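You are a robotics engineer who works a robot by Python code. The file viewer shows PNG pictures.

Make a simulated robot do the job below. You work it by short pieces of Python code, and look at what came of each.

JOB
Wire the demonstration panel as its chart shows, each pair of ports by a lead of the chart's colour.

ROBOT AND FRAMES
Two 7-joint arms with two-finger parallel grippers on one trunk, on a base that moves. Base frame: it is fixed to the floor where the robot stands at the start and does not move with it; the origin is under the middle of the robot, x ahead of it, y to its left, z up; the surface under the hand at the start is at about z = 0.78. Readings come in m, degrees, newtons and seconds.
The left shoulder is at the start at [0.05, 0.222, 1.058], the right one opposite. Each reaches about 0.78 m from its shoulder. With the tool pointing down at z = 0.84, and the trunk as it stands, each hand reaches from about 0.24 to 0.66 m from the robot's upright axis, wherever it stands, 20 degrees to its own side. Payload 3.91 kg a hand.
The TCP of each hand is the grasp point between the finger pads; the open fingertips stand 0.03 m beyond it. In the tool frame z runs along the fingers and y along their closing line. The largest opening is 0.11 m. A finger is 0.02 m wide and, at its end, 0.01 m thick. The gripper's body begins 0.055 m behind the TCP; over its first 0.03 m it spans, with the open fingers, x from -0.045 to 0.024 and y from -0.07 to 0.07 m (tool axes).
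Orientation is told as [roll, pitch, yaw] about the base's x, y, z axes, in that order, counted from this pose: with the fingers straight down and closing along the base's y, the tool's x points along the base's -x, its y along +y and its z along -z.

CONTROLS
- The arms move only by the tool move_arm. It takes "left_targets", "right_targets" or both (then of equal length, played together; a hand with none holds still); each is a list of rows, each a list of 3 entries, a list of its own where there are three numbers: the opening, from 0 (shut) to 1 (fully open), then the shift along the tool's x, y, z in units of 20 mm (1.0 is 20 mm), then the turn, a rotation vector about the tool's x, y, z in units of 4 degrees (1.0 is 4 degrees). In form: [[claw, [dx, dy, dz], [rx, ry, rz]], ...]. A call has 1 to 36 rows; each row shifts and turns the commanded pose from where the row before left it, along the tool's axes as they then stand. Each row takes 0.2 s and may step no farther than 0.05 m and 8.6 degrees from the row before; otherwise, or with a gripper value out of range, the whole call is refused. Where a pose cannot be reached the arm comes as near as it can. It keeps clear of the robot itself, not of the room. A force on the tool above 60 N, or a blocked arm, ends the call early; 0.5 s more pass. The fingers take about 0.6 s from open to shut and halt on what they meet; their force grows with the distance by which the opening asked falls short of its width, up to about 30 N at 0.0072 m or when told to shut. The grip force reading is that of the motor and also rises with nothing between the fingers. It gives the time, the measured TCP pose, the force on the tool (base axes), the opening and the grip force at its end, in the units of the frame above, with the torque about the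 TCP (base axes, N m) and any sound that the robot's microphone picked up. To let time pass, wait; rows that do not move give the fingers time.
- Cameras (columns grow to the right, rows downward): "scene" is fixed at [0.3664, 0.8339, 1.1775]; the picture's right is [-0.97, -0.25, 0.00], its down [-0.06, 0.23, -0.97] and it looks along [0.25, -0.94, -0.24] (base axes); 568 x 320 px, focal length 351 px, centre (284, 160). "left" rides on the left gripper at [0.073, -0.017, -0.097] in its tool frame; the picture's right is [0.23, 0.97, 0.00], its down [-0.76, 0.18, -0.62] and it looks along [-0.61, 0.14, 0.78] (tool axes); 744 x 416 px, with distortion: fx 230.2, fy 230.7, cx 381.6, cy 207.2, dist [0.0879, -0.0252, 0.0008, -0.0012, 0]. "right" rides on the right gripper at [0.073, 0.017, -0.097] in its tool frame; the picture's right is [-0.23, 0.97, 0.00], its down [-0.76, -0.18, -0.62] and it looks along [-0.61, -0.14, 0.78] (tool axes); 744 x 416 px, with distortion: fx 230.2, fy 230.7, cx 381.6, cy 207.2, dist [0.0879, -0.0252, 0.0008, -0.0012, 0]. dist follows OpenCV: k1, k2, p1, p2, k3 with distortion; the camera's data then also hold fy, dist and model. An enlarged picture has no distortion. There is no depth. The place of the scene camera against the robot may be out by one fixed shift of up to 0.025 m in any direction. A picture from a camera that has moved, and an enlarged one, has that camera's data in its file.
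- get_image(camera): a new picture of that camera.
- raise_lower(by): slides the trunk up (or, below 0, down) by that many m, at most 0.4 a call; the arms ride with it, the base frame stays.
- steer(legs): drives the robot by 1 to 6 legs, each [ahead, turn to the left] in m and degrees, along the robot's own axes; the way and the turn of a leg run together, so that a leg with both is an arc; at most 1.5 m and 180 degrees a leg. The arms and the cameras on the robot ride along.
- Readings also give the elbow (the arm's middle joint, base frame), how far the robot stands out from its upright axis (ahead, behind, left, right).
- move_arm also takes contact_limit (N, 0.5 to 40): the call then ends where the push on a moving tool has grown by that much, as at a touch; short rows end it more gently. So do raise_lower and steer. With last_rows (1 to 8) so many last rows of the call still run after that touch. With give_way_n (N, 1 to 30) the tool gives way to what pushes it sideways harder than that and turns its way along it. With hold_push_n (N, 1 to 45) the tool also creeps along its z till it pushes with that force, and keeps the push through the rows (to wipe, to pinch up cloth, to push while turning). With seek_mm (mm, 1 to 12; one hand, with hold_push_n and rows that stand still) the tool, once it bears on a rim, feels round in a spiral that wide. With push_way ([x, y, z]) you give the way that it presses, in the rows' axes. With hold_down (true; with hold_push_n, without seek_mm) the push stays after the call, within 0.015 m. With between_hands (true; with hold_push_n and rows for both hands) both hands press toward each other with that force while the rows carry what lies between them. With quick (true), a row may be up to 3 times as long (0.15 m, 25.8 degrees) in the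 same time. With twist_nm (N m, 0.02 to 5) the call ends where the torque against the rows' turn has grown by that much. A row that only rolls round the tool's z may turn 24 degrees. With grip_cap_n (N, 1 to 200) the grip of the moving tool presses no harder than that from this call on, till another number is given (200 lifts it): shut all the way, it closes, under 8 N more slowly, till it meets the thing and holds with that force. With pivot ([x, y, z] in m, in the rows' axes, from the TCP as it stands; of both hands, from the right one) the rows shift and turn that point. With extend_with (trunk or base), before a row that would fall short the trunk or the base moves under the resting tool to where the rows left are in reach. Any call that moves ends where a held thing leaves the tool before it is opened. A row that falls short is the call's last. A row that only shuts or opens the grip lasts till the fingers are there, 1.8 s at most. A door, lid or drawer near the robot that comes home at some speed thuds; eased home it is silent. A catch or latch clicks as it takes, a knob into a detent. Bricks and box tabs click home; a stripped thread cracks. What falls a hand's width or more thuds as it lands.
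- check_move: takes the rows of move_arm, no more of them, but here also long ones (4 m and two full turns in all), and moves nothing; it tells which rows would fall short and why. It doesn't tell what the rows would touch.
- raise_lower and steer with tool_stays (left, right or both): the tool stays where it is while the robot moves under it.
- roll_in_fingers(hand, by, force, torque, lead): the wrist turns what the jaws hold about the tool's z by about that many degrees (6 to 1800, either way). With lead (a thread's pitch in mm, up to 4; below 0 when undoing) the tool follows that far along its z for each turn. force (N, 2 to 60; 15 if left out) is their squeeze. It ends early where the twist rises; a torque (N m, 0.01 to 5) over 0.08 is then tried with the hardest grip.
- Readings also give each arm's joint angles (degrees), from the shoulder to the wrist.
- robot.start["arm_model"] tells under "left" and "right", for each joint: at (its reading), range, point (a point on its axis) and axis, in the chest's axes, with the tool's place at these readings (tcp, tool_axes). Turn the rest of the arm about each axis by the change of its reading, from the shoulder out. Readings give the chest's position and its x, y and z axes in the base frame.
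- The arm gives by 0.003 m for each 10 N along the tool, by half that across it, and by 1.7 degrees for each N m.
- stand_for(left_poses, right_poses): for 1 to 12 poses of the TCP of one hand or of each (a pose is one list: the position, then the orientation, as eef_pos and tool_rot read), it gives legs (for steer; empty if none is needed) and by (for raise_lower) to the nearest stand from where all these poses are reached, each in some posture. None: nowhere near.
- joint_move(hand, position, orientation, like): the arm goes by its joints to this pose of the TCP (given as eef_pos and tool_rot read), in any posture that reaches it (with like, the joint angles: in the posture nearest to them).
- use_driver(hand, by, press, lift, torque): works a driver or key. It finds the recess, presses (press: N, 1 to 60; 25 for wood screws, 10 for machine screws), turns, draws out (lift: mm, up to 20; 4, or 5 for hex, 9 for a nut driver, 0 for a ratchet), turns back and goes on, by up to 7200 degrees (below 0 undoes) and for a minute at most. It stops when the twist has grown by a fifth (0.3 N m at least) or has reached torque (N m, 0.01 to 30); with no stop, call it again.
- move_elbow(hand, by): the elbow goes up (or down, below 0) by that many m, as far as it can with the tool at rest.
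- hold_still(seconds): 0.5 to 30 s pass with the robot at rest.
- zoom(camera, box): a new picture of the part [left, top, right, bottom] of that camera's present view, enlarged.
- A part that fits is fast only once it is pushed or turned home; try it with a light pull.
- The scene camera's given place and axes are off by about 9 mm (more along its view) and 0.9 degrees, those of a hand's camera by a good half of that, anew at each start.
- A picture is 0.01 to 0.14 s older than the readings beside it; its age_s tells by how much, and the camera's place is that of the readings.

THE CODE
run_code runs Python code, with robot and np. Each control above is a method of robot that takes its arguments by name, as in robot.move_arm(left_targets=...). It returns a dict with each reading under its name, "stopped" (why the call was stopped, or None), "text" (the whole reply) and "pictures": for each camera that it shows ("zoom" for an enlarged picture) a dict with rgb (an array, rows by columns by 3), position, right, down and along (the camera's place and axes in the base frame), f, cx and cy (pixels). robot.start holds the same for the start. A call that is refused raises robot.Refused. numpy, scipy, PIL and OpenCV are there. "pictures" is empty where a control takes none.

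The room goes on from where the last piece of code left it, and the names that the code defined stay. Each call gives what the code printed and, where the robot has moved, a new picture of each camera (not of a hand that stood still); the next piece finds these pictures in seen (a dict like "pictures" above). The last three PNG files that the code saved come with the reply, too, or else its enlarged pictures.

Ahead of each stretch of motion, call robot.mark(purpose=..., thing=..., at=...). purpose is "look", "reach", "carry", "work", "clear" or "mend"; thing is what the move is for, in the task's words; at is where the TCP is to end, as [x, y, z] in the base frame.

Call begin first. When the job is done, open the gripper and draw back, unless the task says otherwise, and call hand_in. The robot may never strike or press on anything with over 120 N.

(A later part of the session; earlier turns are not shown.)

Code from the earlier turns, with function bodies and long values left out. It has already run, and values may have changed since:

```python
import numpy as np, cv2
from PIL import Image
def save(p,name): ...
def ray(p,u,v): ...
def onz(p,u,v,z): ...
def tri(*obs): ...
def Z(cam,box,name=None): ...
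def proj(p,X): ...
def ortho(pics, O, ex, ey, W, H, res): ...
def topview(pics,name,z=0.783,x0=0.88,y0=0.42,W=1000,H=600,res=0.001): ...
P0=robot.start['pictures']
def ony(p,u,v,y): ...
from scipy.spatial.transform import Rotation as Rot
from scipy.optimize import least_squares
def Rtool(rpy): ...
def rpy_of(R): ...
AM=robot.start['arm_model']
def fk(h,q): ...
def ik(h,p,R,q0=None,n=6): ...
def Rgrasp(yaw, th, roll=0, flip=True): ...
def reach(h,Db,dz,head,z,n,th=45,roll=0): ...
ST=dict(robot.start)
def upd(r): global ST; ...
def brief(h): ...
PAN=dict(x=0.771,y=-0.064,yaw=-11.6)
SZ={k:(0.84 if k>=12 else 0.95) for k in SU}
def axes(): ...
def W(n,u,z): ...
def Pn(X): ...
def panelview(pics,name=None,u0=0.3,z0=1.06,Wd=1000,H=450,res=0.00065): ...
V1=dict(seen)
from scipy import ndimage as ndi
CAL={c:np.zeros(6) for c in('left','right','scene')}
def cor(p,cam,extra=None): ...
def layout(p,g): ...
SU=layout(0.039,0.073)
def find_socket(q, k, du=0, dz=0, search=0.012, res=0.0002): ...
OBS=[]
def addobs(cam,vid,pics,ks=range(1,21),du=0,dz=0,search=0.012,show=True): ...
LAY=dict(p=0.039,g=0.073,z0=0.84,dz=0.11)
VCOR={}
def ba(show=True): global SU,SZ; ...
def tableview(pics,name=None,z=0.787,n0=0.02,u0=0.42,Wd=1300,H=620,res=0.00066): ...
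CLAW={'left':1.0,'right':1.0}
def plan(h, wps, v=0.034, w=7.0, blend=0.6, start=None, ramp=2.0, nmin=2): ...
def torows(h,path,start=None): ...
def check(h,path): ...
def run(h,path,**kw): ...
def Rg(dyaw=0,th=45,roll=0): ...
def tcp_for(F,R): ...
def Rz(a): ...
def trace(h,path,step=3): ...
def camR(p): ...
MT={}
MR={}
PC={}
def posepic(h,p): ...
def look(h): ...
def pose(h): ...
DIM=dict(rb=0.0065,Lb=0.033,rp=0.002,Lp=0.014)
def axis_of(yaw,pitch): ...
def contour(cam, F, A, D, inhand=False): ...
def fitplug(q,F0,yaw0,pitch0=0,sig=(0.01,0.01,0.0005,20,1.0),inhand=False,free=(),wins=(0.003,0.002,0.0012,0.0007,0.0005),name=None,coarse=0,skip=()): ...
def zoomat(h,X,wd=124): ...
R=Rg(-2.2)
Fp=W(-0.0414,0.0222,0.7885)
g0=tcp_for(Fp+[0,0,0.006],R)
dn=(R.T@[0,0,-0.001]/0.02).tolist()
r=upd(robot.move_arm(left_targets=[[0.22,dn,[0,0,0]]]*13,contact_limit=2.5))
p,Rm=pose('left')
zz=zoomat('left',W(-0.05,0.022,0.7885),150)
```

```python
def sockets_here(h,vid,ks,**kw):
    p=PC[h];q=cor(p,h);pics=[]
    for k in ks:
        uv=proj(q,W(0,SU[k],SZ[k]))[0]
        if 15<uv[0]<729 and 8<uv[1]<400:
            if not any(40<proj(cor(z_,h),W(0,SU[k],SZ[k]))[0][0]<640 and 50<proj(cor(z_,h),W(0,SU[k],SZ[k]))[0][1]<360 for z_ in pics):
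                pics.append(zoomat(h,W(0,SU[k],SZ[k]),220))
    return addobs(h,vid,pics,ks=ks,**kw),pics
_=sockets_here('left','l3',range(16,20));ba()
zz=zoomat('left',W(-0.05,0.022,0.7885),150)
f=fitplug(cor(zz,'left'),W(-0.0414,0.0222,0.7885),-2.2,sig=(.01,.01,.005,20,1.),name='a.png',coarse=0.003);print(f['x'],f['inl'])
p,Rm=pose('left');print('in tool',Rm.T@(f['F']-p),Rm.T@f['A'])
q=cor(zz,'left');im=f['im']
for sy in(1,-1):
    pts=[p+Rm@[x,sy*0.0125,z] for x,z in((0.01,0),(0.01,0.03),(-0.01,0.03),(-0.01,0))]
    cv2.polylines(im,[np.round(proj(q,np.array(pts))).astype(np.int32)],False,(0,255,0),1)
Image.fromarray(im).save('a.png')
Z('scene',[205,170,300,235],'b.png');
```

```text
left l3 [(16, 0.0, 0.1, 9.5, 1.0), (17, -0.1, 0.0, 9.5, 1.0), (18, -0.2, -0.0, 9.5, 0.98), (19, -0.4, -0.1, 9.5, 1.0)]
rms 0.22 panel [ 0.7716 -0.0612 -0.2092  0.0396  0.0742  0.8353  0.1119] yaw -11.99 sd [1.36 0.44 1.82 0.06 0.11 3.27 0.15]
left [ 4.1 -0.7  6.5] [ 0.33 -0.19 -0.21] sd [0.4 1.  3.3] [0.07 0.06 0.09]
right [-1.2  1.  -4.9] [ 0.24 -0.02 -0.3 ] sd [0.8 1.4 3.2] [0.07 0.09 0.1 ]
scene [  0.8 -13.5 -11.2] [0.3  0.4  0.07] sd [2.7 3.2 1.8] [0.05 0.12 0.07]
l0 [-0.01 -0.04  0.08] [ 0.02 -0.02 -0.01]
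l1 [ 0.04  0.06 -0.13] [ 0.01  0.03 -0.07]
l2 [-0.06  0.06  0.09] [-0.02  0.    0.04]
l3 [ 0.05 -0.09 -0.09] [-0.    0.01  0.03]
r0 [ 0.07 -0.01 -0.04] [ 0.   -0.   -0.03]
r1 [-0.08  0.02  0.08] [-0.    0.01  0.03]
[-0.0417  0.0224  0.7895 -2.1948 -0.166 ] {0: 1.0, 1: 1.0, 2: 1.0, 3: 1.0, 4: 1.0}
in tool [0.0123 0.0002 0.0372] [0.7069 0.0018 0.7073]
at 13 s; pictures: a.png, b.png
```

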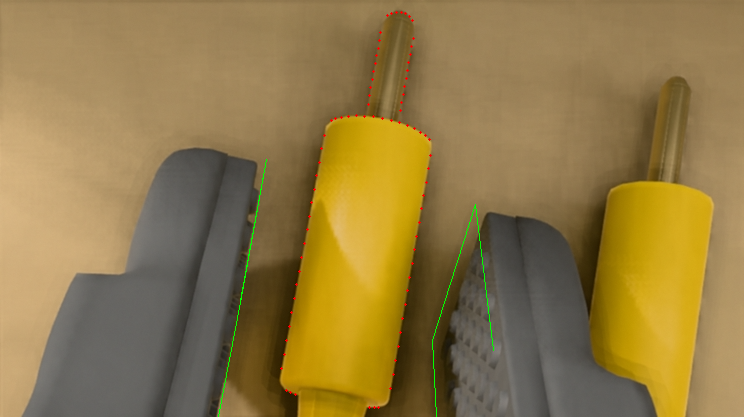

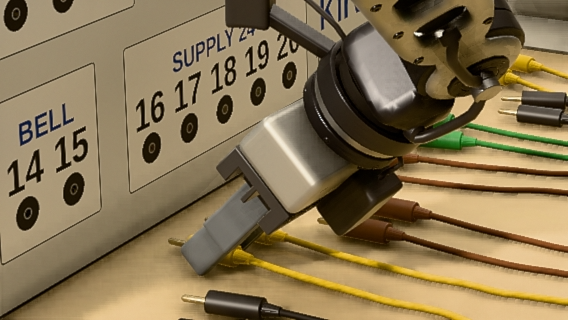

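```python
import inspect
_ba=ba
def ba(show=True):
    # same fit, with the height tied to the felt table top
    global SU,SZ
    vids=sorted({o[1] for o in OBS if o[0]!='scene'});cams=['left','right','scene']
    def unpack(x): return x[:7],{c:x[7+6*i:13+6*i] for i,c in enumerate(cams)},{v:x[25+6*i:31+6*i] for i,v in enumerate(vids)}
    groups={}
    for o in OBS: groups.setdefault((o[0],o[1],o[2]['f'],o[2]['cx'],o[2]['cy']),[]).append(o)
    def f(x,split=False):
        pn,cal,vc=unpack(x);su=layout(pn[3],pn[4]);a=pn[2];U=np.array([-np.sin(a),np.cos(a),0]);res=[]
        for (cam,vid,*_),os_ in groups.items():
            q=cor(os_[0][2],cam,cal[cam])
            if cam!='scene':
                c=vc[vid];dR=Rot.from_rotvec(c[3:]).as_matrix();T=q['position']+0.12*q['along']
                q['position']=T+dR@(q['position']-T)+c[:3]
                for a_ in('right','down','along'): q[a_]=dR@q[a_]
            X=np.array([[pn[0],pn[1],pn[5]+(pn[6] if o[3]<12 else 0)]+su[o[3]]*U for o in os_])
            dist=np.linalg.norm(X-q['position'],axis=1)[:,None]
            res.append(((proj(q,X)-np.array([o[4] for o in os_]))/q['f']/(0.0002+0.00004/dist)).ravel())
        res=np.concatenate(res)
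        pri=[[(pn[5]-0.8328)/0.0002],cal['left']/([.004]*3+[.009]*3),cal['right']/([.004]*3+[.009]*3),cal['scene']/([.02]*3+[.016]*3)]+[vc[v]/([.00025]*3+[.0008]*3) for v in vids]
        return res if split else np.concatenate([res]+pri)
    x0=np.r_[PAN['x'],PAN['y'],np.radians(PAN['yaw']),LAY['p'],LAY['g'],LAY['z0'],LAY['dz'],CAL['left'],CAL['right'],CAL['scene'],np.concatenate([VCOR.get(v,np.zeros(6)) for v in vids])]
    s=least_squares(f,x0,loss='soft_l1',f_scale=2,x_scale=1e-3,max_nfev=30)
    pn,cal,vc=unpack(s.x);PAN.update(x=pn[0],y=pn[1],yaw=np.degrees(pn[2]));LAY.update(p=pn[3],g=pn[4],z0=pn[5],dz=pn[6]);CAL.update(cal);VCOR.update(vc)
    SU=layout(pn[3],pn[4]);SZ={k:pn[5]+(pn[6] if k<12 else 0) for k in SU}
    if show:
        print('rms',np.sqrt((f(s.x,True)**2).mean()).round(2),'panel',pn.round(5),'yaw',round(PAN['yaw'],2))
        for c in cams: print(c,(cal[c][:3]*1000).round(1),np.degrees(cal[c][3:]).round(2))
        print({v:(vc[v][:3]*1000).round(2).tolist() for v in vids})
ba()
f=fitplug(cor(zz,'left'),W(-0.0414,0.0222,0.7865),-2.2,sig=(.01,.01,.005,20,1.),coarse=0.003);print(f['x'],f['inl'])
p,Rm=pose('left')
robot.mark(purpose='reach',thing='yellow lead, plug for port 14',at=p.round(3).tolist())
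r=run('left',[(p+[0,0,0.0009],Rm,0.22),(p+[0,0,0.0009],Rm,0.0),(p+[0,0,0.0009],Rm,0.0)]);brief('left')
zz=zoomat('left',f['F']-0.008*f['A'],150) if look('left') else None
f2=fitplug(cor(zz,'left'),f['F'],-2.2,sig=(.01,.01,.005,20,3.),inhand=True,name='a.png');print(f2['x'],f2['inl'])
p,Rm=pose('left');print(p,'in tool',Rm.T@(f2['F']-p),Rm.T@f2['A'])
```

```text
rms 0.28 panel [ 0.7726 -0.0615 -0.2097  0.0396  0.0742  0.8328  0.1119] yaw -12.02
left [ 3.8 -1.5  8.9] [ 0.33 -0.21 -0.19]
right [-1.   0.2 -2.7] [ 0.24 -0.04 -0.28]
scene [ -0.5 -11.3 -10.5] [0.3  0.42 0.07]
{'l0': [-0.02, -0.06, 0.1], 'l1': [0.02, 0.07, -0.09], 'l2': [-0.05, 0.05, 0.06], 'l3': [0.05, -0.06, -0.1], 'r0': [0.05, -0.02, -0.02], 'r1': [-0.05, 0.03, 0.03]}
[-0.0418  0.0224  0.7871 -2.1856 -0.1824] {0: 1.0, 1: 1.0, 2: 1.0, 3: 1.0, 4: 1.0}
left t 13.5 pos [0.7002, -0.0219, 0.8097] rot [-0.1, 44.8, 165.9] F [0.7, 0.1, 0.4] open 0.0111 grip 30.5 q [102.6, 26.0, -127.9, 110.7, -143.7, 59.1, 108.6] stopped None
[-0.0422  0.023   0.7867 -2.9563  0.7457] {0: 1.0, 1: 1.0, 2: 1.0, 3: 0.33, 4: 1.0}
[ 0.6999 -0.021   0.808 ] in tool [0.0115 0.0002 0.0414] [0.7197 0.0157 0.6941]
at 14 s; pictures: scene, left, a.png
```

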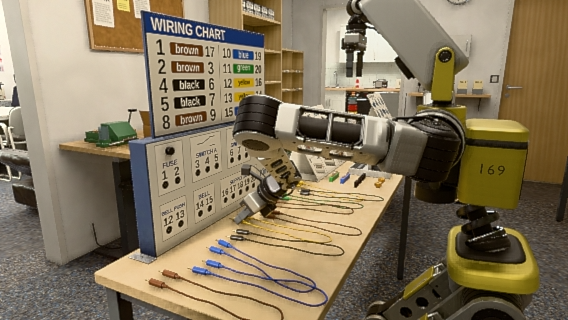

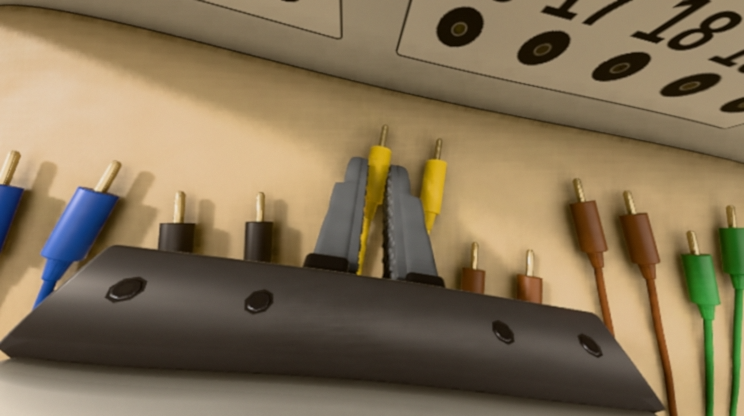

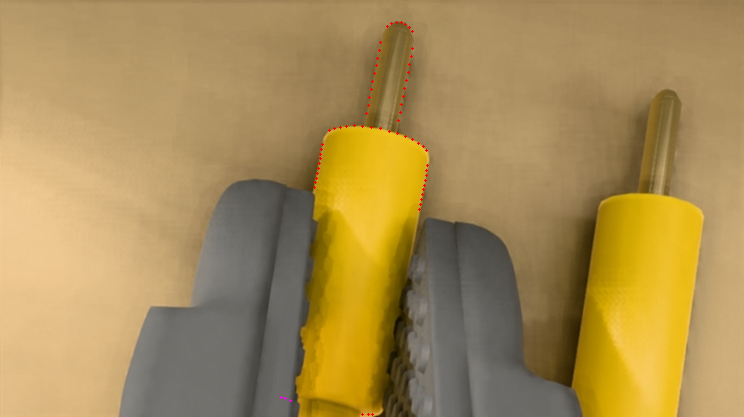

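```python
HELD={'left':dict(F=Rm.T@(f2['F']-p),A=np.array([0.709,0.008,0.705]))}
def R_for(h,A_t=None,roll=0):
    # tool orientation that lays the held plug along the panel's normal
    A=HELD[h]['A'] if A_t is None else A_t;A=A/np.linalg.norm(A);R=Rg(0,45,roll);N,U=axes();a=R@A
    ax=np.cross(a,N);s=np.linalg.norm(ax)
    return Rot.from_rotvec(ax/max(s,1e-9)*np.arcsin(s)).as_matrix()@R
def pre_insert(h,k,gap=0.008,roll=0):
    R=R_for(h,roll=roll);return W(-DIM['Lp']-gap,SU[k],SZ[k])-R@HELD[h]['F'],R
VN=[10]
def measure(h,k,name='a.png',ks=None,useba=True):
    look(h);p,Rm=posepic(h,PC[h])
    ks=ks or [j for j in SU if (j>=12)==(k>=12) and abs(SU[j]-SU[k])<0.12]
    VN[0]+=1;n0=len(OBS);out,_=sockets_here(h,h[0]+str(VN[0]),ks,search=0.005)
    if not useba: del OBS[n0:]
    d=np.array([[f[3][1]-SU[j],f[3][2]-SZ[j]] for j,(f,_) in out.items()]) if out else np.zeros((1,2))
    wts=np.array([f[2]**2/(0.04+abs(SU[j]-SU[k])) for j,(f,_) in out.items()]) if out else np.ones(1);d=wts@d/wts.sum()
    F=p+Rm@HELD[h]['F'];A=Rm@HELD[h]['A'];N,U=axes()
    zz=zoomat(h,F-0.002*A,165)
    f=fitplug(cor(zz,h),F,np.degrees(np.arctan2(A@U,A@N)),np.degrees(np.arcsin(A[2])),sig=(.003,.002,.0012,3,2.5),inhand=True,wins=(0.0015,0.001,0.0007,0.0005))
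    tip=Pn(f['F']+DIM['Lp']*f['A']);err=np.array([tip[0],tip[1]-SU[k]-d[0],tip[2]-SZ[k]-d[1]])
    HELD[h].update(F=Rm.T@(f['F']-p),A=Rm.T@f['A'],d=d)
    im=f['im'];cv2.drawMarker(im,tuple(np.round(proj(cor(zz,h),W(0,SU[k]+d[0],SZ[k]+d[1]))[0]).astype(int).tolist()),(0,255,0),0,12)
    Image.fromarray(im).save(name)
    print('tip-socket n,u,z mm',(err*1000).round(2),'yaw,pitch',f['x'][3:5].round(1),f['inl'],'in tool',HELD[h]['F'].round(4),HELD[h]['A'].round(3),'d',(d*1000).round(2))
    return err
pi_,Ri=pre_insert('left',14);N,U=axes()
robot.mark(purpose='carry',thing='yellow lead, plug for port 14',at=pi_.round(3).tolist())
p,Rm=pose('left')
r=run('left',plan('left',[(p+[0,0,0.035]-0.006*N,Rm,0),(pi_-0.012*N,Ri,0),(pi_,Ri,0)],v=0.022));brief('left');print(pose('left')[0]-pi_)
err=measure('left',14)
zs=Z('scene',[178,172,273,226],'b.png')
```

```text
left t 15.8 pos [0.7376, 0.0631, 0.8549] rot [-0.2, 44.8, 168.0] F [-0.1, 0.3, -0.2] open 0.0111 grip 29.8 q [106.9, 44.4, -124.4, 113.5, -138.4, 55.0, 91.6] stopped None
[0.0003 0.0003 0.0017]
left l11 [(12, 2.1, -0.4, 9.5, 0.9), (13, 1.6, -0.5, 9.6, 1.0), (14, 0.6, -0.7, 9.6, 0.97), (15, -0.0, -0.8, 9.6, 1.0), (16, -1.3, -1.0, 9.6, 1.0)]
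tip-socket n,u,z mm [-8.02 -0.5   2.77] yaw,pitch [-0.8  0.4] {0: 1.0, 1: 1.0, 2: 1.0, 3: 0.0, 4: 1.0} in tool [0.0117 0.0002 0.041 ] [0.714 0.017 0.699] d [ 0.54 -0.69]
at 16 s; pictures: scene, left, a.png, b.png
```

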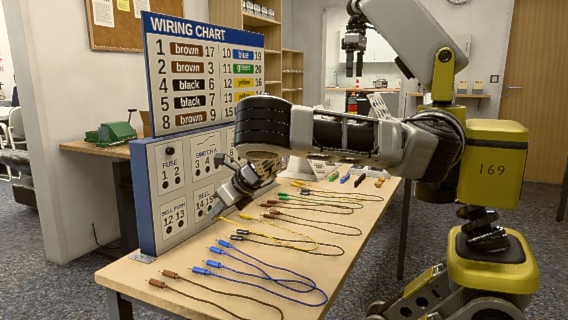

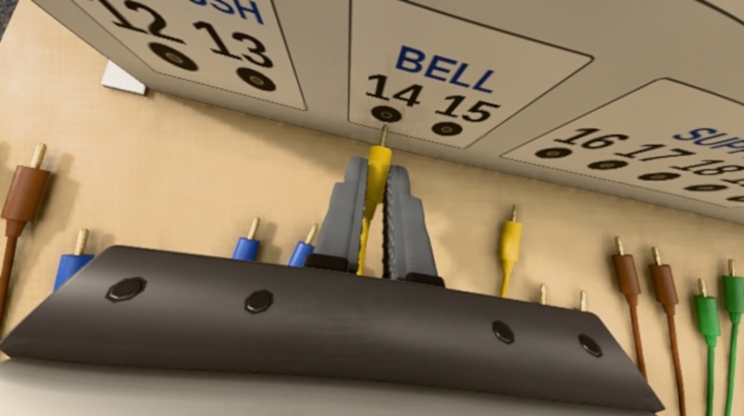

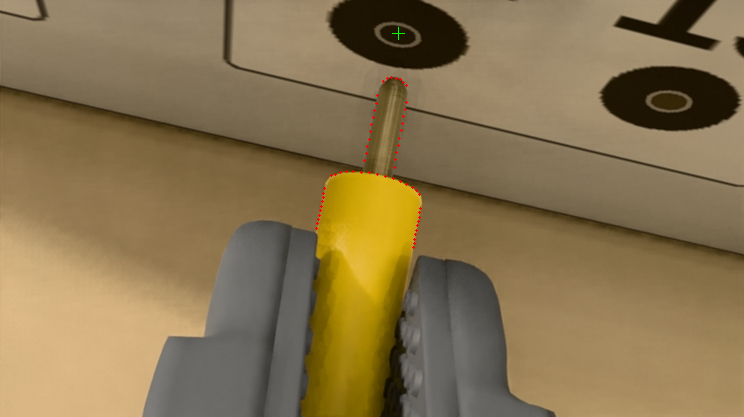

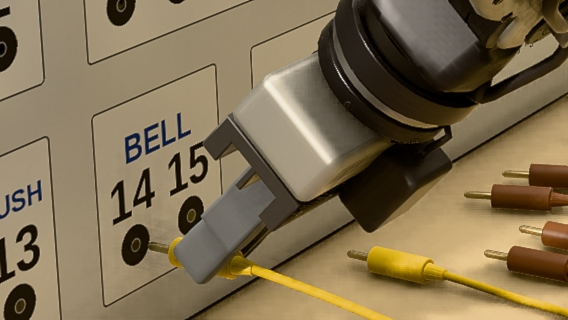

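```python
ba()
def local_cam(h,out):
    # shift of the camera (base axes) that best explains the sockets of this one view
    items=[(cor(p,h),f[0],j,f[2]) for j,(f,p) in out.items()]
    def g(t):
        r=[]
        for q,uv,j,wt in items:
            X=W(0,SU[j],SZ[j]);dist=np.linalg.norm(X-q['position'])
            r+=list((proj(q,X-t)[0]-uv)/q['f']/(0.0004+0.00004/dist)*wt**2)
        return np.r_[r,t/0.0004]
    return least_squares(g,np.zeros(3),x_scale=1e-3,loss='soft_l1',f_scale=2).x
def measure(h,k,name='a.png',ks=None,useba=True):
    look(h);p,Rm=posepic(h,PC[h]);N,U=axes()
    ks=ks or [j for j in SU if (j>=12)==(k>=12) and abs(SU[j]-SU[k])<0.13]
    VN[0]+=1;n0=len(OBS);out,_=sockets_here(h,h[0]+str(VN[0]),ks,search=0.005)
    if not useba: del OBS[n0:]
    t=local_cam(h,out) if out else np.zeros(3)
    F=p+Rm@HELD[h]['F'];A=Rm@HELD[h]['A']
    zz=zoomat(h,F-0.002*A,165)
    f=fitplug(cor(zz,h),F,np.degrees(np.arctan2(A@U,A@N)),np.degrees(np.arcsin(A[2])),sig=(.003,.002,.0012,3,2.5),inhand=True,wins=(0.0015,0.001,0.0007,0.0005))
    err=Pn(f['F']+DIM['Lp']*f['A']+t)-[0,SU[k],SZ[k]]
    HELD[h].update(F=Rm.T@(f['F']-p),A=Rm.T@f['A'],t=t)
    im=f['im'];cv2.drawMarker(im,tuple(np.round(proj(cor(zz,h),W(0,SU[k],SZ[k])-t)[0]).astype(int).tolist()),(0,255,0),0,12)
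    Image.fromarray(im).save(name)
    print('tip-socket n,u,z mm',(err*1000).round(2),'yaw,pitch',f['x'][3:5].round(1),f['inl'],'in tool',HELD[h]['F'].round(4),HELD[h]['A'].round(3),'t',(np.array([t@N,t@U,t[2]])*1000).round(2))
    return err
err=measure('left',14,useba=False)
def sceneshow(k,err,name='b.png',sc=3):
    S=W(0,SU[k],SZ[k]);uv=proj(cor(P0['scene'],'scene'),S)[0]
    zs=Z('scene',[uv[0]-35,uv[1]-26,uv[0]+59.6,uv[1]+27.3]);q=cor(zs,'scene')
    im=cv2.resize(zs['rgb'],None,fx=sc,fy=sc,interpolation=cv2.INTER_CUBIC)
    for X,c in((S,(0,255,0)),(W(err[0],SU[k]+err[1],SZ[k]+err[2]),(255,0,0))):
        cv2.drawMarker(im,tuple(np.round((proj(q,X)[0]+0.5)*sc-0.5).astype(int).tolist()),c,0,10)
    c=((proj(q,S)[0])*sc).astype(int);Image.fromarray(im[max(0,c[1]-200):c[1]+200,max(0,c[0]-150):c[0]+550]).save(name)
sceneshow(14,err)
```

```text
rms 0.3 panel [ 0.7725 -0.0612 -0.2083  0.0395  0.0742  0.8328  0.1118] yaw -11.93
left [ 3.8 -1.7  9.4] [ 0.33 -0.17 -0.26]
right [-0.7  0.4 -1.9] [ 0.24  0.   -0.34]
scene [  0.6 -11.1  -9.6] [0.3  0.35 0.05]
{'l0': [-0.04, -0.16, 0.13], 'l1': [0.0, 0.16, -0.03], 'l11': [0.44, -0.68, -0.88], 'l2': [-0.26, 0.32, 0.28], 'l3': [-0.07, 0.12, 0.05], 'r0': [0.05, -0.06, -0.03], 'r1': [-0.05, 0.07, 0.03]}
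left l12 [(12, 1.2, 0.1, 9.5, 0.92), (13, 1.0, 0.0, 9.5, 0.98), (14, 0.5, -0.2, 9.5, 0.98), (15, 0.1, -0.3, 9.5, 1.0), (16, -0.7, -0.4, 9.5, 1.0)]
tip-socket n,u,z mm [-6.98 -0.7   0.87] yaw,pitch [-0.8  0.3] {0: 1.0, 1: 1.0, 2: 1.0, 3: 0.0, 4: 1.0} in tool [0.0116 0.0002 0.0413] [0.714 0.015 0.7  ] t [ 0.56 -0.55 -0.91]
at 16 s; pictures: a.png, b.png
```

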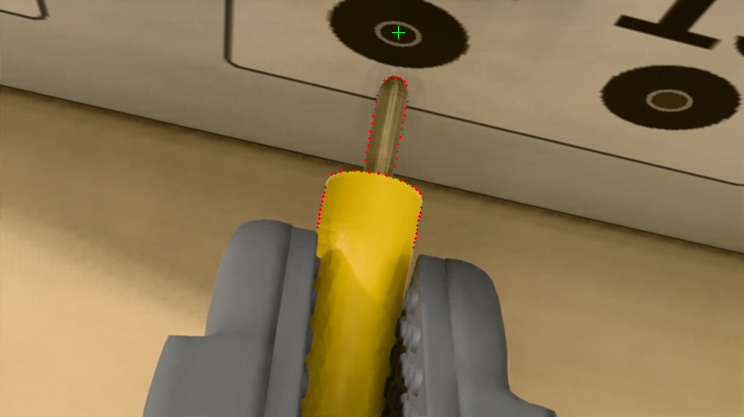

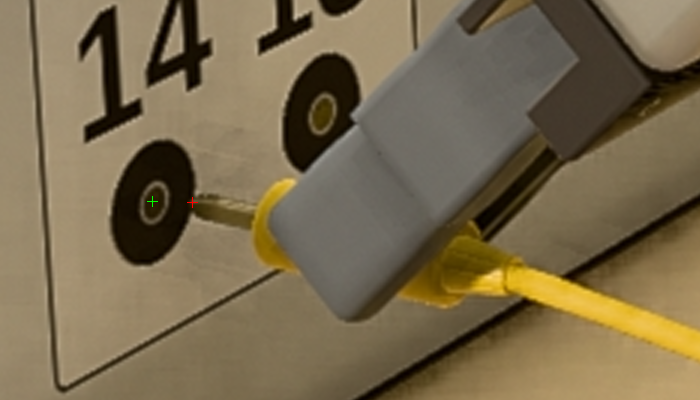

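```python
def local_cam(h,out):
    items=[(cor(p,h),f[0],j,f[2]) for j,(f,p) in out.items()]
    def g(t):
        r=[]
        for q,uv,j,wt in items:
            X=W(0,SU[j],SZ[j]);dist=np.linalg.norm(X-q['position'])
            r+=list((proj(q,X-t)[0]-uv)/q['f']/(0.0003+0.00003/dist)*wt**2)
        return np.r_[r,t/0.0008]
    return least_squares(g,np.zeros(3),x_scale=1e-3,loss='soft_l1',f_scale=2).x
err=measure('left',14,useba=False)
def rel(h,steps,claw,**kw):
    # steps: shifts in panel axes (n,u,z), one per row, from the commanded pose
    R=pose(h)[1];N,U=axes();cl=claw if isinstance(claw,(list,tuple)) else [claw]*len(steps)
    rows=[[c,(R.T@(s[0]*N+s[1]*U+[0,0,s[2]])/0.02).tolist(),[0,0,0]] for s,c in zip(steps,cl)]
    r=upd(robot.move_arm(**{h+'_targets':rows},**kw));CLAW[h]=cl[-1];return r
def Fp_(h):
    N,U=axes();F=np.array(ST[h+'_contact_force']);return np.array([F@N,F@U,F[2]]).round(1)
robot.mark(purpose='work',thing='yellow lead, plug into port 14',at=(pose('left')[0]+(0.016-err[0])*N).round(3).tolist())
gap=-err[0]
r=rel('left',[((gap-0.003)/2,-err[1]/2,-err[2]/2)]*2+[(0.002,0,0)]*5,0.0,contact_limit=10);print(r['stopped'],Fp_('left'));brief('left')
err=measure('left',14,useba=False);sceneshow(14,err)
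```

```text
left l13 [(12, 1.2, 0.1, 9.5, 0.92), (13, 1.0, 0.0, 9.5, 0.98), (14, 0.5, -0.2, 9.5, 0.98), (15, 0.1, -0.3, 9.5, 1.0), (16, -0.7, -0.4, 9.5, 1.0)]
tip-socket n,u,z mm [-6.87 -0.72  0.68] yaw,pitch [-0.8  0.4] {0: 1.0, 1: 1.0, 2: 1.0, 3: 0.0, 4: 1.0} in tool [0.0116 0.0002 0.0415] [0.716 0.015 0.698] t [ 0.58 -0.56 -0.92]
None [-2.2 -0.2 -1.3]
left t 17.4 pos [0.7486, 0.0615, 0.8541] rot [-0.1, 44.5, 168.0] F [-2.2, 0.3, -1.3] open 0.0111 grip 30.5 q [106.4, 43.3, -124.0, 110.4, -136.8, 53.4, 89.7] stopped None
left l14 [(12, -0.3, 0.4, 9.4, 0.88), (13, -0.1, 0.3, 9.4, 0.99), (14, 0.1, 0.0, 9.4, 0.88), (15, 0.1, -0.1, 9.4, 1.0), (16, 0.1, -0.3, 9.4, 1.0)]
tip-socket n,u,z mm [ 4.62 -0.09 -0.37] yaw,pitch [-1.1 -1.6] {0: 1.0, 1: 0.65, 2: 1.0, 3: 0.0, 4: 0.71} in tool [0.0116 0.0002 0.0411] [0.693 0.019 0.72 ] t [-0.13 -0.11  0.23]
at 17 s; pictures: scene, left, a.png, b.png
```

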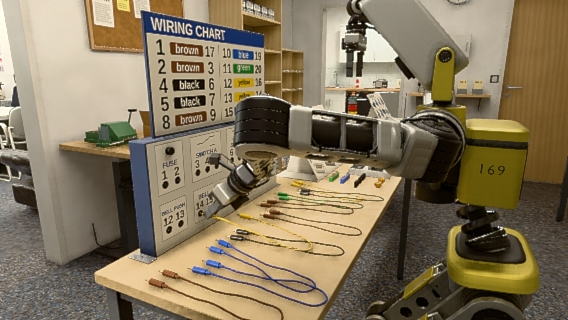

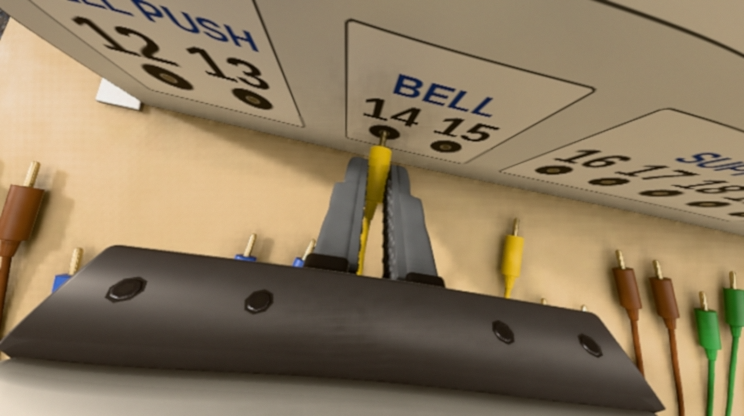

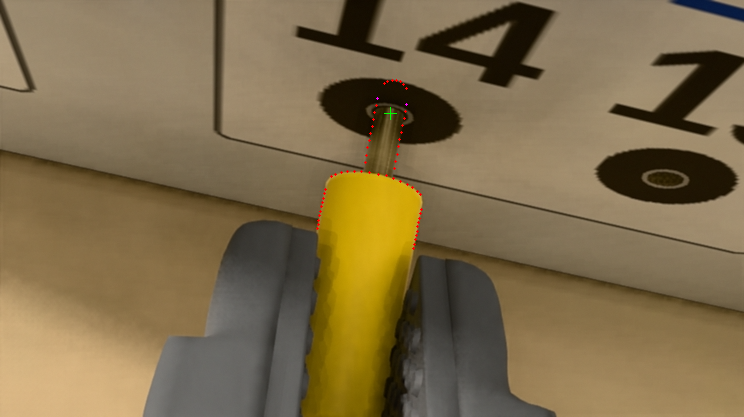

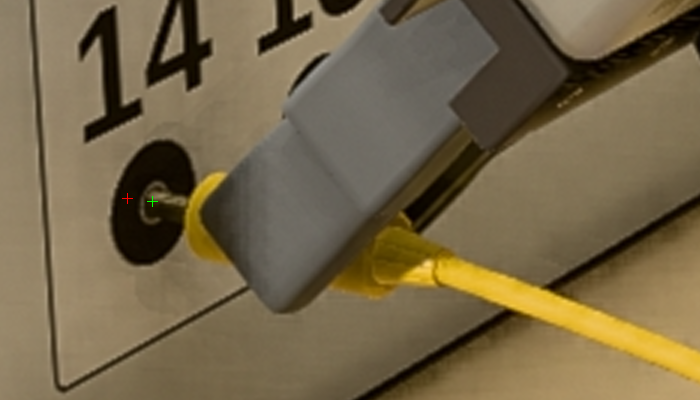

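```python
r=rel('left',[(0.002,0,0)]*8+[(0.001,0,0)]*3,0.0,contact_limit=14);print(r['stopped'],Fp_('left'));print(r['text'][-300:]);brief('left')
def seated(h,k,name='a.png'):
    look(h);p,Rm=posepic(h,PC[h]);N,U=axes()
    ks=[j for j in SU if (j>=12)==(k>=12) and abs(SU[j]-SU[k])<0.17 and j!=k and j not in DONE]
    n0=len(OBS);out,_=sockets_here(h,'x',ks,search=0.005,show=False) if ks else ({},0);del OBS[n0:]
    t=local_cam(h,out) if out else np.zeros(3)
    F=p+Rm@HELD[h]['F'];zz=zoomat(h,F-0.002*N,165)
    f=fitplug(cor(zz,h),F,0,0,sig=(.003,.002,.0008,2,1.5),inhand=True,wins=(0.0015,0.001,0.0007,0.0005),skip=(1,4),name=name)
    e=Pn(f['F']+t)-[0,SU[k],SZ[k]];print('face-socket n,u,z mm',(e*1000).round(2),f['inl'],'in tool',(Rm.T@(f['F']-p)).round(4),len(out));return e
DONE=set()
e=seated('left',14);sceneshow(14,e)
```

```text
stopped in row 10 (left hand): the force on the tool changed by as much as was asked; the commanded pose now lies on the row's line, as far along as the tool got [-2.8 -1.1 -0.5]

chest position: [0.1788, -0.0168, 1.0577]
chest axes: [[0.9799, -0.1994, 0.0003], [0.1994, 0.9799, 0.0], [-0.0003, 0.0, 1.0]]
heard: snap
stopped in row 10 (left hand): the force on the tool changed by as much as was asked; the commanded pose now lies on the row's line, as far along as the tool got
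left t 20.0 pos [0.7584, 0.0593, 0.8544] rot [-0.4, 44.4, 167.8] F [-3.0, -0.5, -0.5] open 0.0111 grip 29.8 q [105.6, 42.2, -123.2, 107.5, -135.5, 52.5, 87.8] stopped stopped in row 10 (left hand): the force on the tool changed by as much as was asked; the commanded pose now lies on the row's line, as far along as the tool got
face-socket n,u,z mm [-0.15  0.28  0.49] {0: 1.0, 1: 0.0, 2: 1.0, 3: 0.17, 4: 0.0} in tool [0.0118 0.0001 0.0406] 5
at 20 s; pictures: scene, left, a.png, b.png
```

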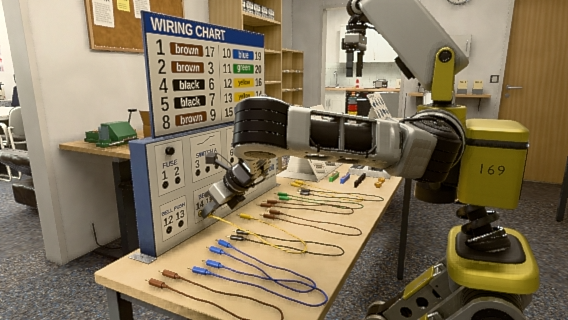

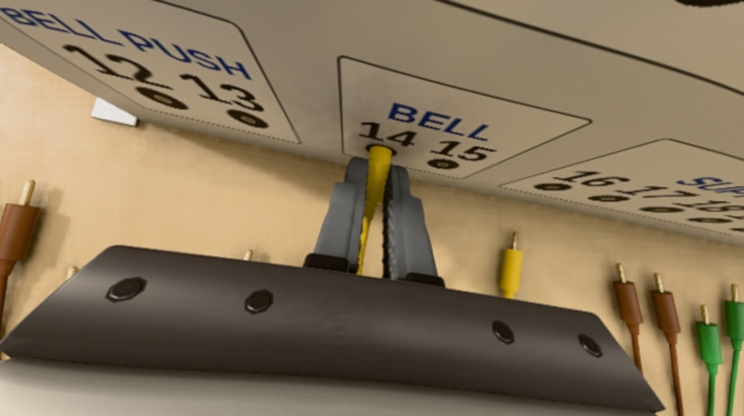

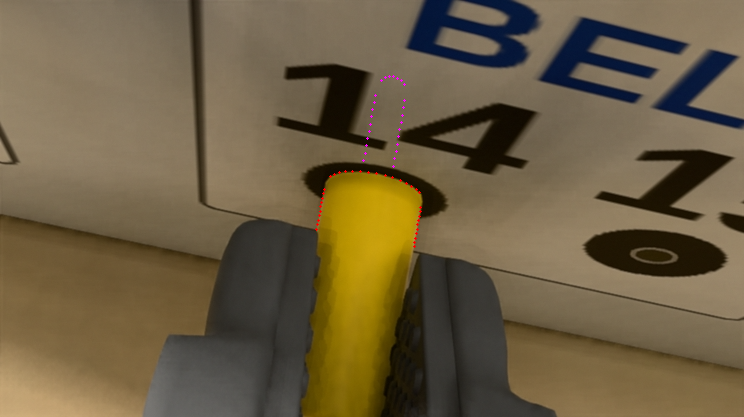

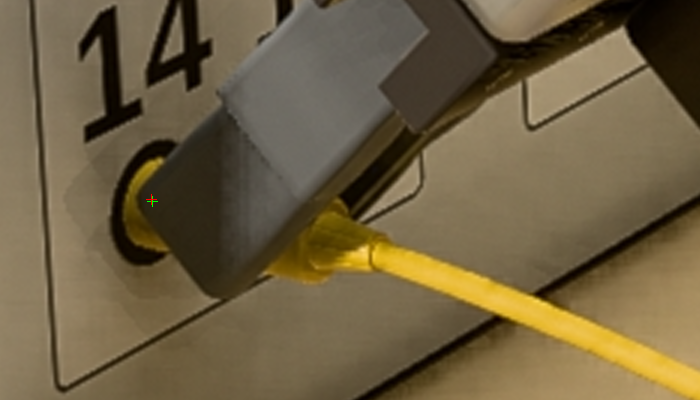

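```python
print([k for k in r.keys()])
robot.mark(purpose='work',thing='yellow lead, light pull at port 14',at=pose('left')[0].round(3).tolist())
r=rel('left',[(-0.0009,0,0)]*2+[(0,0,0)]*2,0.0);print(r['stopped'],Fp_('left'),[l for l in r['text'].split('\n') if 'heard' in l or 'mean' in l])
e=seated('left',14)
Z('scene',[170,180,400,310],'b.png');
```

```text
['stopped', 'text', 't', 'left_eef_pos', 'left_tool_rot', 'left_contact_force', 'left_wrist_torque', 'left_opening', 'left_grip_force', 'left_joint angles', 'left_elbow', 'right_eef_pos', 'right_tool_rot', 'right_contact_force', 'right_wrist_torque', 'right_opening', 'right_grip_force', 'right_joint angles', 'right_elbow', "left joints allow a turn about the tool's z of", 'trunk travel left (down, up)', 'robot x, y, heading', 'stands out', 'chest position', 'chest axes', 'heard', 'stopped in row 10 (left hand)', 'pictures']
None [ 1.  -2.2 -1.3] ['left_mean force: [0.91, -2.52, -2.6]', 'right_mean force: [-0.23, -0.08, -0.53]']
face-socket n,u,z mm [-0.15  0.25  0.43] {0: 1.0, 1: 0.0, 2: 1.0, 3: 0.17, 4: 0.0} in tool [0.0118 0.0001 0.0407] 5
at 21 s; pictures: scene, a.png, b.png
```

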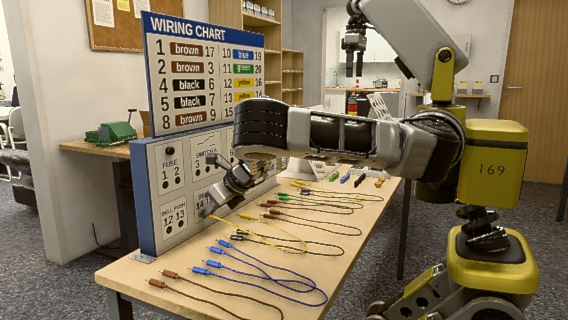

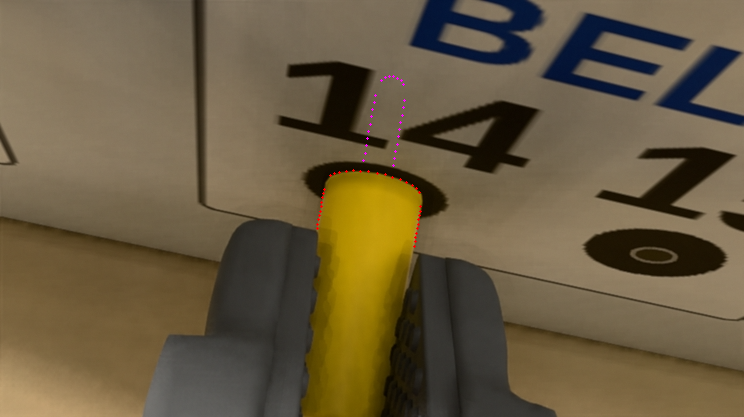

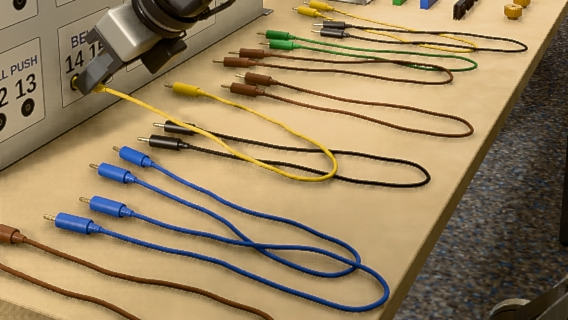

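```python
FT=np.array([0.0106,0,0.041]);ZP=0.7866;OP=0.22
def meanF(h,r):
    N,U=axes();F=np.array(r.get(h+'_mean force',r[h+'_contact_force']));return np.array([F@N,F@U,F[2]]).round(1)
r=rel('left',[(-0.0012,0,0)]+[(0,0,0)]*2,0.0);print(meanF('left',r),r.get('heard'))
e=seated('left',14)
def release(h,thing):
    p,R=pose(h);N,U=axes()
    robot.mark(purpose='clear',thing=thing,at=(p+[0,0,0.03]-0.02*N).round(3).tolist())
    return run(h,[(p,R,OP)])
def reach(h,thing,n,u,yaw,via=(),hgt=0.05,back=0.02,lift=True,op=OP,v=0.03,dry=False):
    p,R=pose(h);N,U=axes();Rt=Rg(yaw);pre=tcp_for(W(n,u,ZP+hgt)-back*axis_of(yaw,0),Rt)
    wps=([(p+[0,0,0.03]-0.022*N,R,OP)] if lift else [])+list(via)+[(pre,Rt,op)]
    path=plan(h,wps,v=v);c=check(h,path)
    if dry or 'every row is in reach' not in c: print(c);return False
    robot.mark(purpose='reach',thing=thing,at=pre.round(3).tolist())
    run(h,path);brief(h);return True
def findplug(h,n,u,yaw,coarse=0.008,name='a.png',z=ZP,sz=0.0008,sp=1.0):
    look(h);zz=zoomat(h,W(n,u,z)-0.008*axis_of(yaw,0),170)
    f=fitplug(cor(zz,h),W(n,u,z),yaw,sig=(.02,.02,sz,30,sp),coarse=coarse,name=name);print('plug',f['x'].round(4),f['inl']);return f
def overview(h,name='b.png',n0=0.01,u0=None,z=0.79):
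    look(h);p=PC[h];u0=Pn(p['position'])[1]+0.2 if u0 is None else u0
    pics=[cor(x,h) for x in(p,Z(h,[0,60,400,284]),Z(h,[344,90,744,314]),Z(h,[230,100,530,268]))]
    tableview(pics,name,z=z,n0=n0,u0=u0,Wd=1100,H=560,res=0.00036)
if e[0]>-0.0008:
    DONE.add(14);release('left','yellow lead, port 14')
    p,R=pose('left')
    if reach('left','blue lead, plug for port 18',-0.088,0.151,-14,hgt=0.06,back=0.0):
        f=findplug('left',-0.088,0.151,-14);overview('left')
```

```text
[ 2.8 -1.5 -1.4] None
face-socket n,u,z mm [0.03 0.3  0.29] {0: 1.0, 1: 0.0, 2: 1.0, 3: 0.17, 4: 0.0} in tool [0.0117 0.0001 0.0409] 5
left t 23.8 pos [0.683, 0.1173, 0.8716] rot [0.2, 45.0, 154.0] F [0.2, 0.1, -0.5] open 0.0243 grip 0.1 q [107.7, 67.7, -122.3, 127.0, -136.7, 46.0, 66.4] stopped None
plug [ -0.0883   0.1492   0.7853 -12.4043   0.7338] {0: 1.0, 1: 0.6, 2: 1.0, 3: 1.0, 4: 1.0}
at 24 s; pictures: scene, left, a.png, b.png
```

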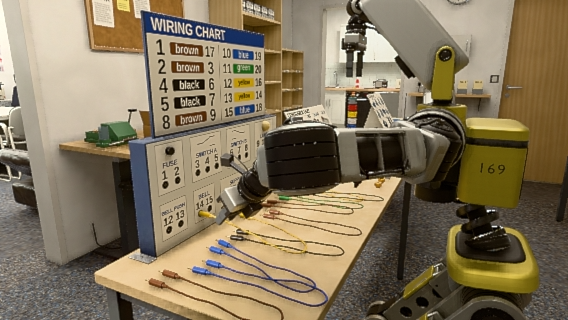

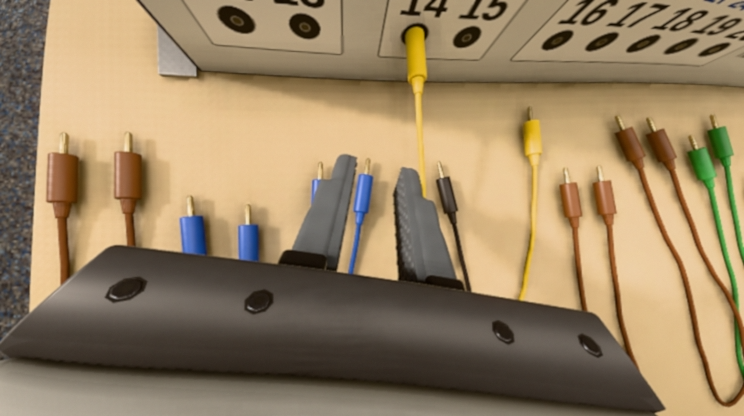

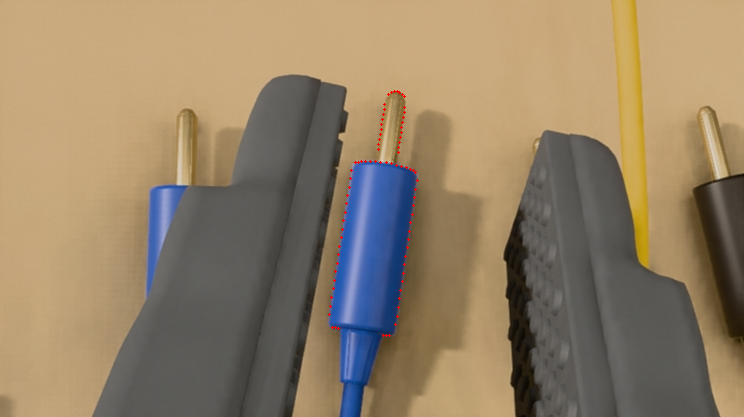

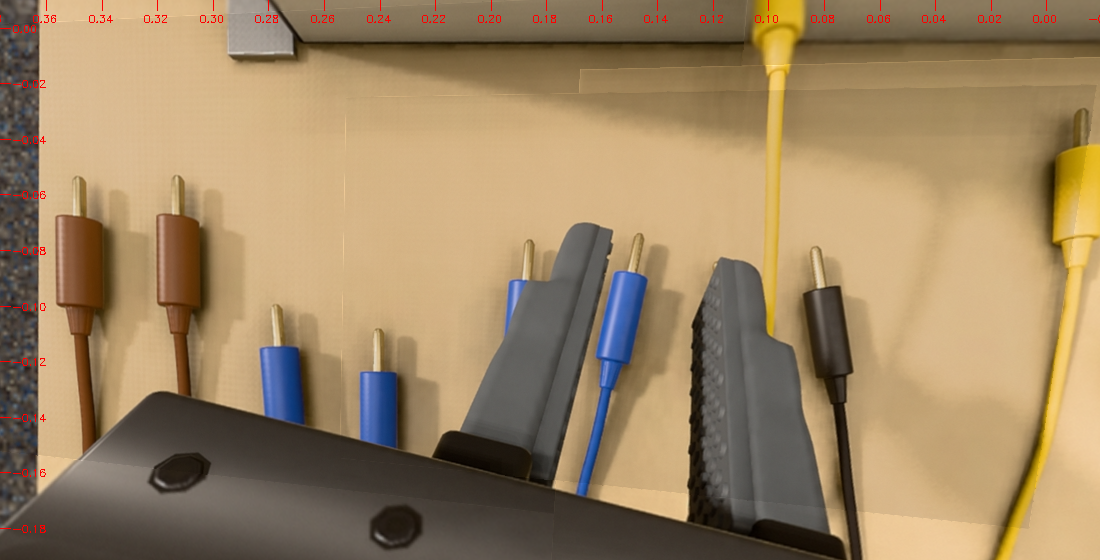

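```python
def grasp(h,thing,f,op=OP,via=None,dz=0.0):
    yaw=f['x'][3];R=Rg(yaw);F=f['F'].copy();F[2]=0.5*F[2]+0.5*ZP+dz;g=tcp_for(F,R)
    robot.mark(purpose='reach',thing=thing,at=g.round(3).tolist())
    wps=(via if via is not None else [(g+[0,0,0.022],R,op)])+[(g,R,op)]
    path=plan(h,wps,v=0.018)+[(g,R,op),(g,R,0.0)]
    run(h,path);brief(h);N,U=axes()
    look(h);p,Rm=posepic(h,PC[h]);F0=p+Rm@FT;zz=zoomat(h,F0-0.004*f['A'],165)
    f2=fitplug(cor(zz,h),F0,yaw,sig=(.004,.002,.002,3,2.),inhand=True,wins=(0.0025,0.0015,0.001,0.0007,0.0005),name='c.png')
    HELD[h]=dict(F=Rm.T@(f2['F']-p),A=Rm.T@f2['A']);print('held',HELD[h]['F'].round(4),HELD[h]['A'].round(3),f2['inl'])
    ok=0.0095<ST[h+'_opening']<0.0128 and np.linalg.norm(HELD[h]['F']-FT)<0.005 and f2['inl'][2]>0.6
    if not ok: print('GRASP DOUBTFUL')
    return ok
def carry(h,thing,k,via,v=0.028,gap=0.008,dry=False,roll=0,lift=0.035):
    # via: list of (n,u,z) or (n,u,z,yaw) for the plug's front face
    p,Rm=pose(h);N,U=axes();pi_,Ri=pre_insert(h,k,gap,roll);Ft=HELD[h]['F']
    wps=[(p+[0,0,lift],Rm,0)] if lift else []
    for x in via:
        R=Ri if len(x)==3 else Rz(x[3])@Ri;wps.append((W(*x[:3])-R@Ft,R,0))
    wps+=[(pi_-0.015*N,Ri,0),(pi_,Ri,0)]
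    path=plan(h,wps,v=v,ramp=2.5);c=check(h,path)
    if dry or 'every row is in reach' not in c: print(c);return False
    robot.mark(purpose='carry',thing=thing,at=pi_.round(3).tolist())
    r=run(h,path);brief(h);return not r['stopped']
def sview(name='b.png',box=(135,150,405,302)): Z('scene',list(box),name)
T='blue lead, plug for port 18'
if grasp('left',T,f):
    if carry('left',T,18,[(-0.095,0.13,0.868),(-0.075,-0.04,0.866)]):
        err=measure('left',18);sview()
```

```text
left t 26.1 pos [0.6847, 0.1216, 0.8088] rot [0.0, 44.8, 155.7] F [1.0, 0.0, 0.0] open 0.0115 grip 30.0 q [93.5, 65.6, -119.3, 123.3, -151.3, 44.6, 75.5] stopped None
held [0.0102 0.0004 0.0429] [0.741 0.016 0.672] {0: 1.0, 1: 1.0, 2: 1.0, 3: 0.5, 4: 1.0}
left t 29.5 pos [0.696, -0.1276, 0.8577] rot [0.0, 42.2, 168.6] F [0.1, -0.1, -0.6] open 0.0115 grip 30.4 q [95.1, 12.6, -106.2, 96.0, -130.4, 73.5, 95.0] stopped None
left l15 [(16, 1.7, -3.5, 9.6, 1.0), (17, 1.1, -3.5, 9.6, 1.0), (18, 0.5, -3.5, 9.6, 0.96), (19, -0.2, -3.5, 9.6, 0.98), (20, -0.9, -3.5, 9.6, 1.0)]
tip-socket n,u,z mm [-7.77 -1.42 -0.08] yaw,pitch [0.1 0.2] {0: 1.0, 1: 1.0, 2: 1.0, 3: 0.0, 4: 1.0} in tool [0.0101 0.0005 0.0433] [0.744 0.009 0.669] t [ 1.15 -0.62  1.2 ]
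at 30 s; pictures: scene, left, c.png, a.png, b.png
```

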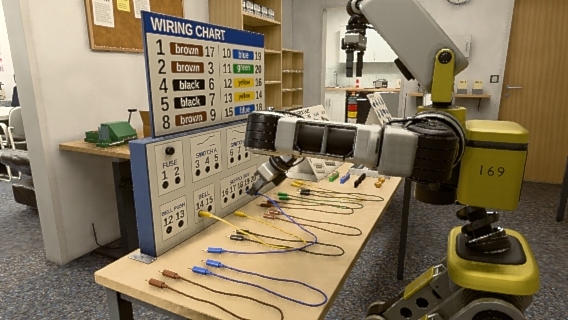

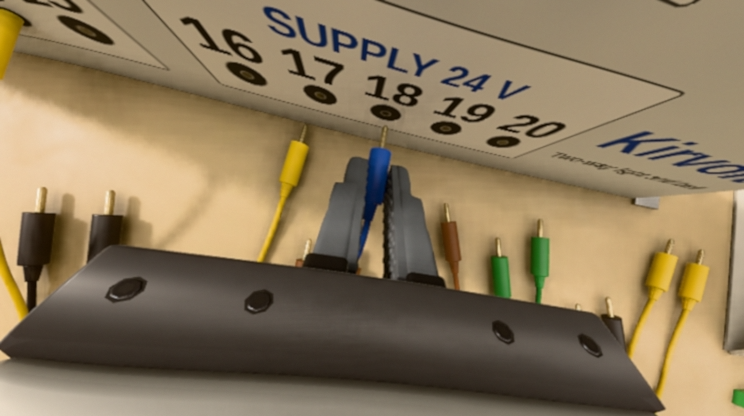

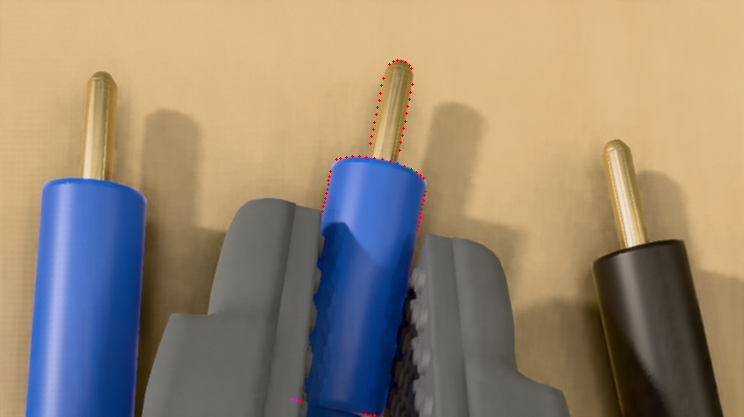

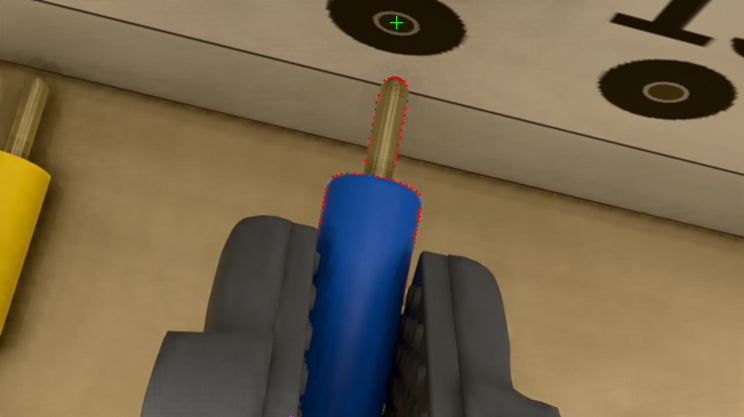

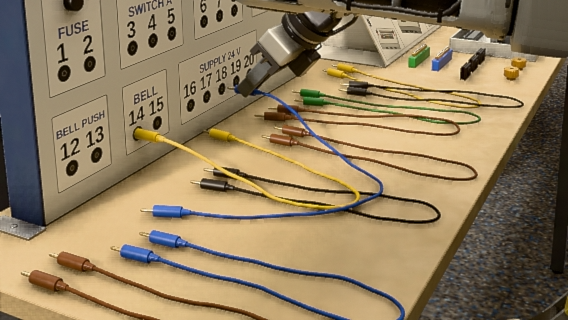

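```python
def sceneshow(k,err,name='b.png',sc=4,h=None):
    S=W(0,SU[k],SZ[k]);uv=proj(cor(P0['scene'],'scene'),S)[0]
    zs=Z('scene',[uv[0]-35,uv[1]-26,uv[0]+59.6,uv[1]+27.3]);q=cor(zs,'scene')
    im=cv2.resize(zs['rgb'],None,fx=sc,fy=sc,interpolation=cv2.INTER_CUBIC);tip=W(err[0],SU[k]+err[1],SZ[k]+err[2])
    pts=[(S,(0,255,0)),(tip,(255,0,0))]
    if h:
        A=posepic(h,PC[h])[1]@HELD[h]['A'];pts+=[(tip-x*A,(255,255,0)) for x in(0.016,0.048,0.06)]
    for X,c in pts: cv2.drawMarker(im,tuple(np.round((proj(q,X)[0]+0.5)*sc-0.5).astype(int).tolist()),c,0,10)
    c=((proj(q,S)[0])*sc).astype(int);Image.fromarray(im[max(0,c[1]-200):c[1]+250,max(0,c[0]-150):c[0]+650]).save(name)
sceneshow(18,err,h='left')
```

```text
at 30 s; pictures: b.png
```

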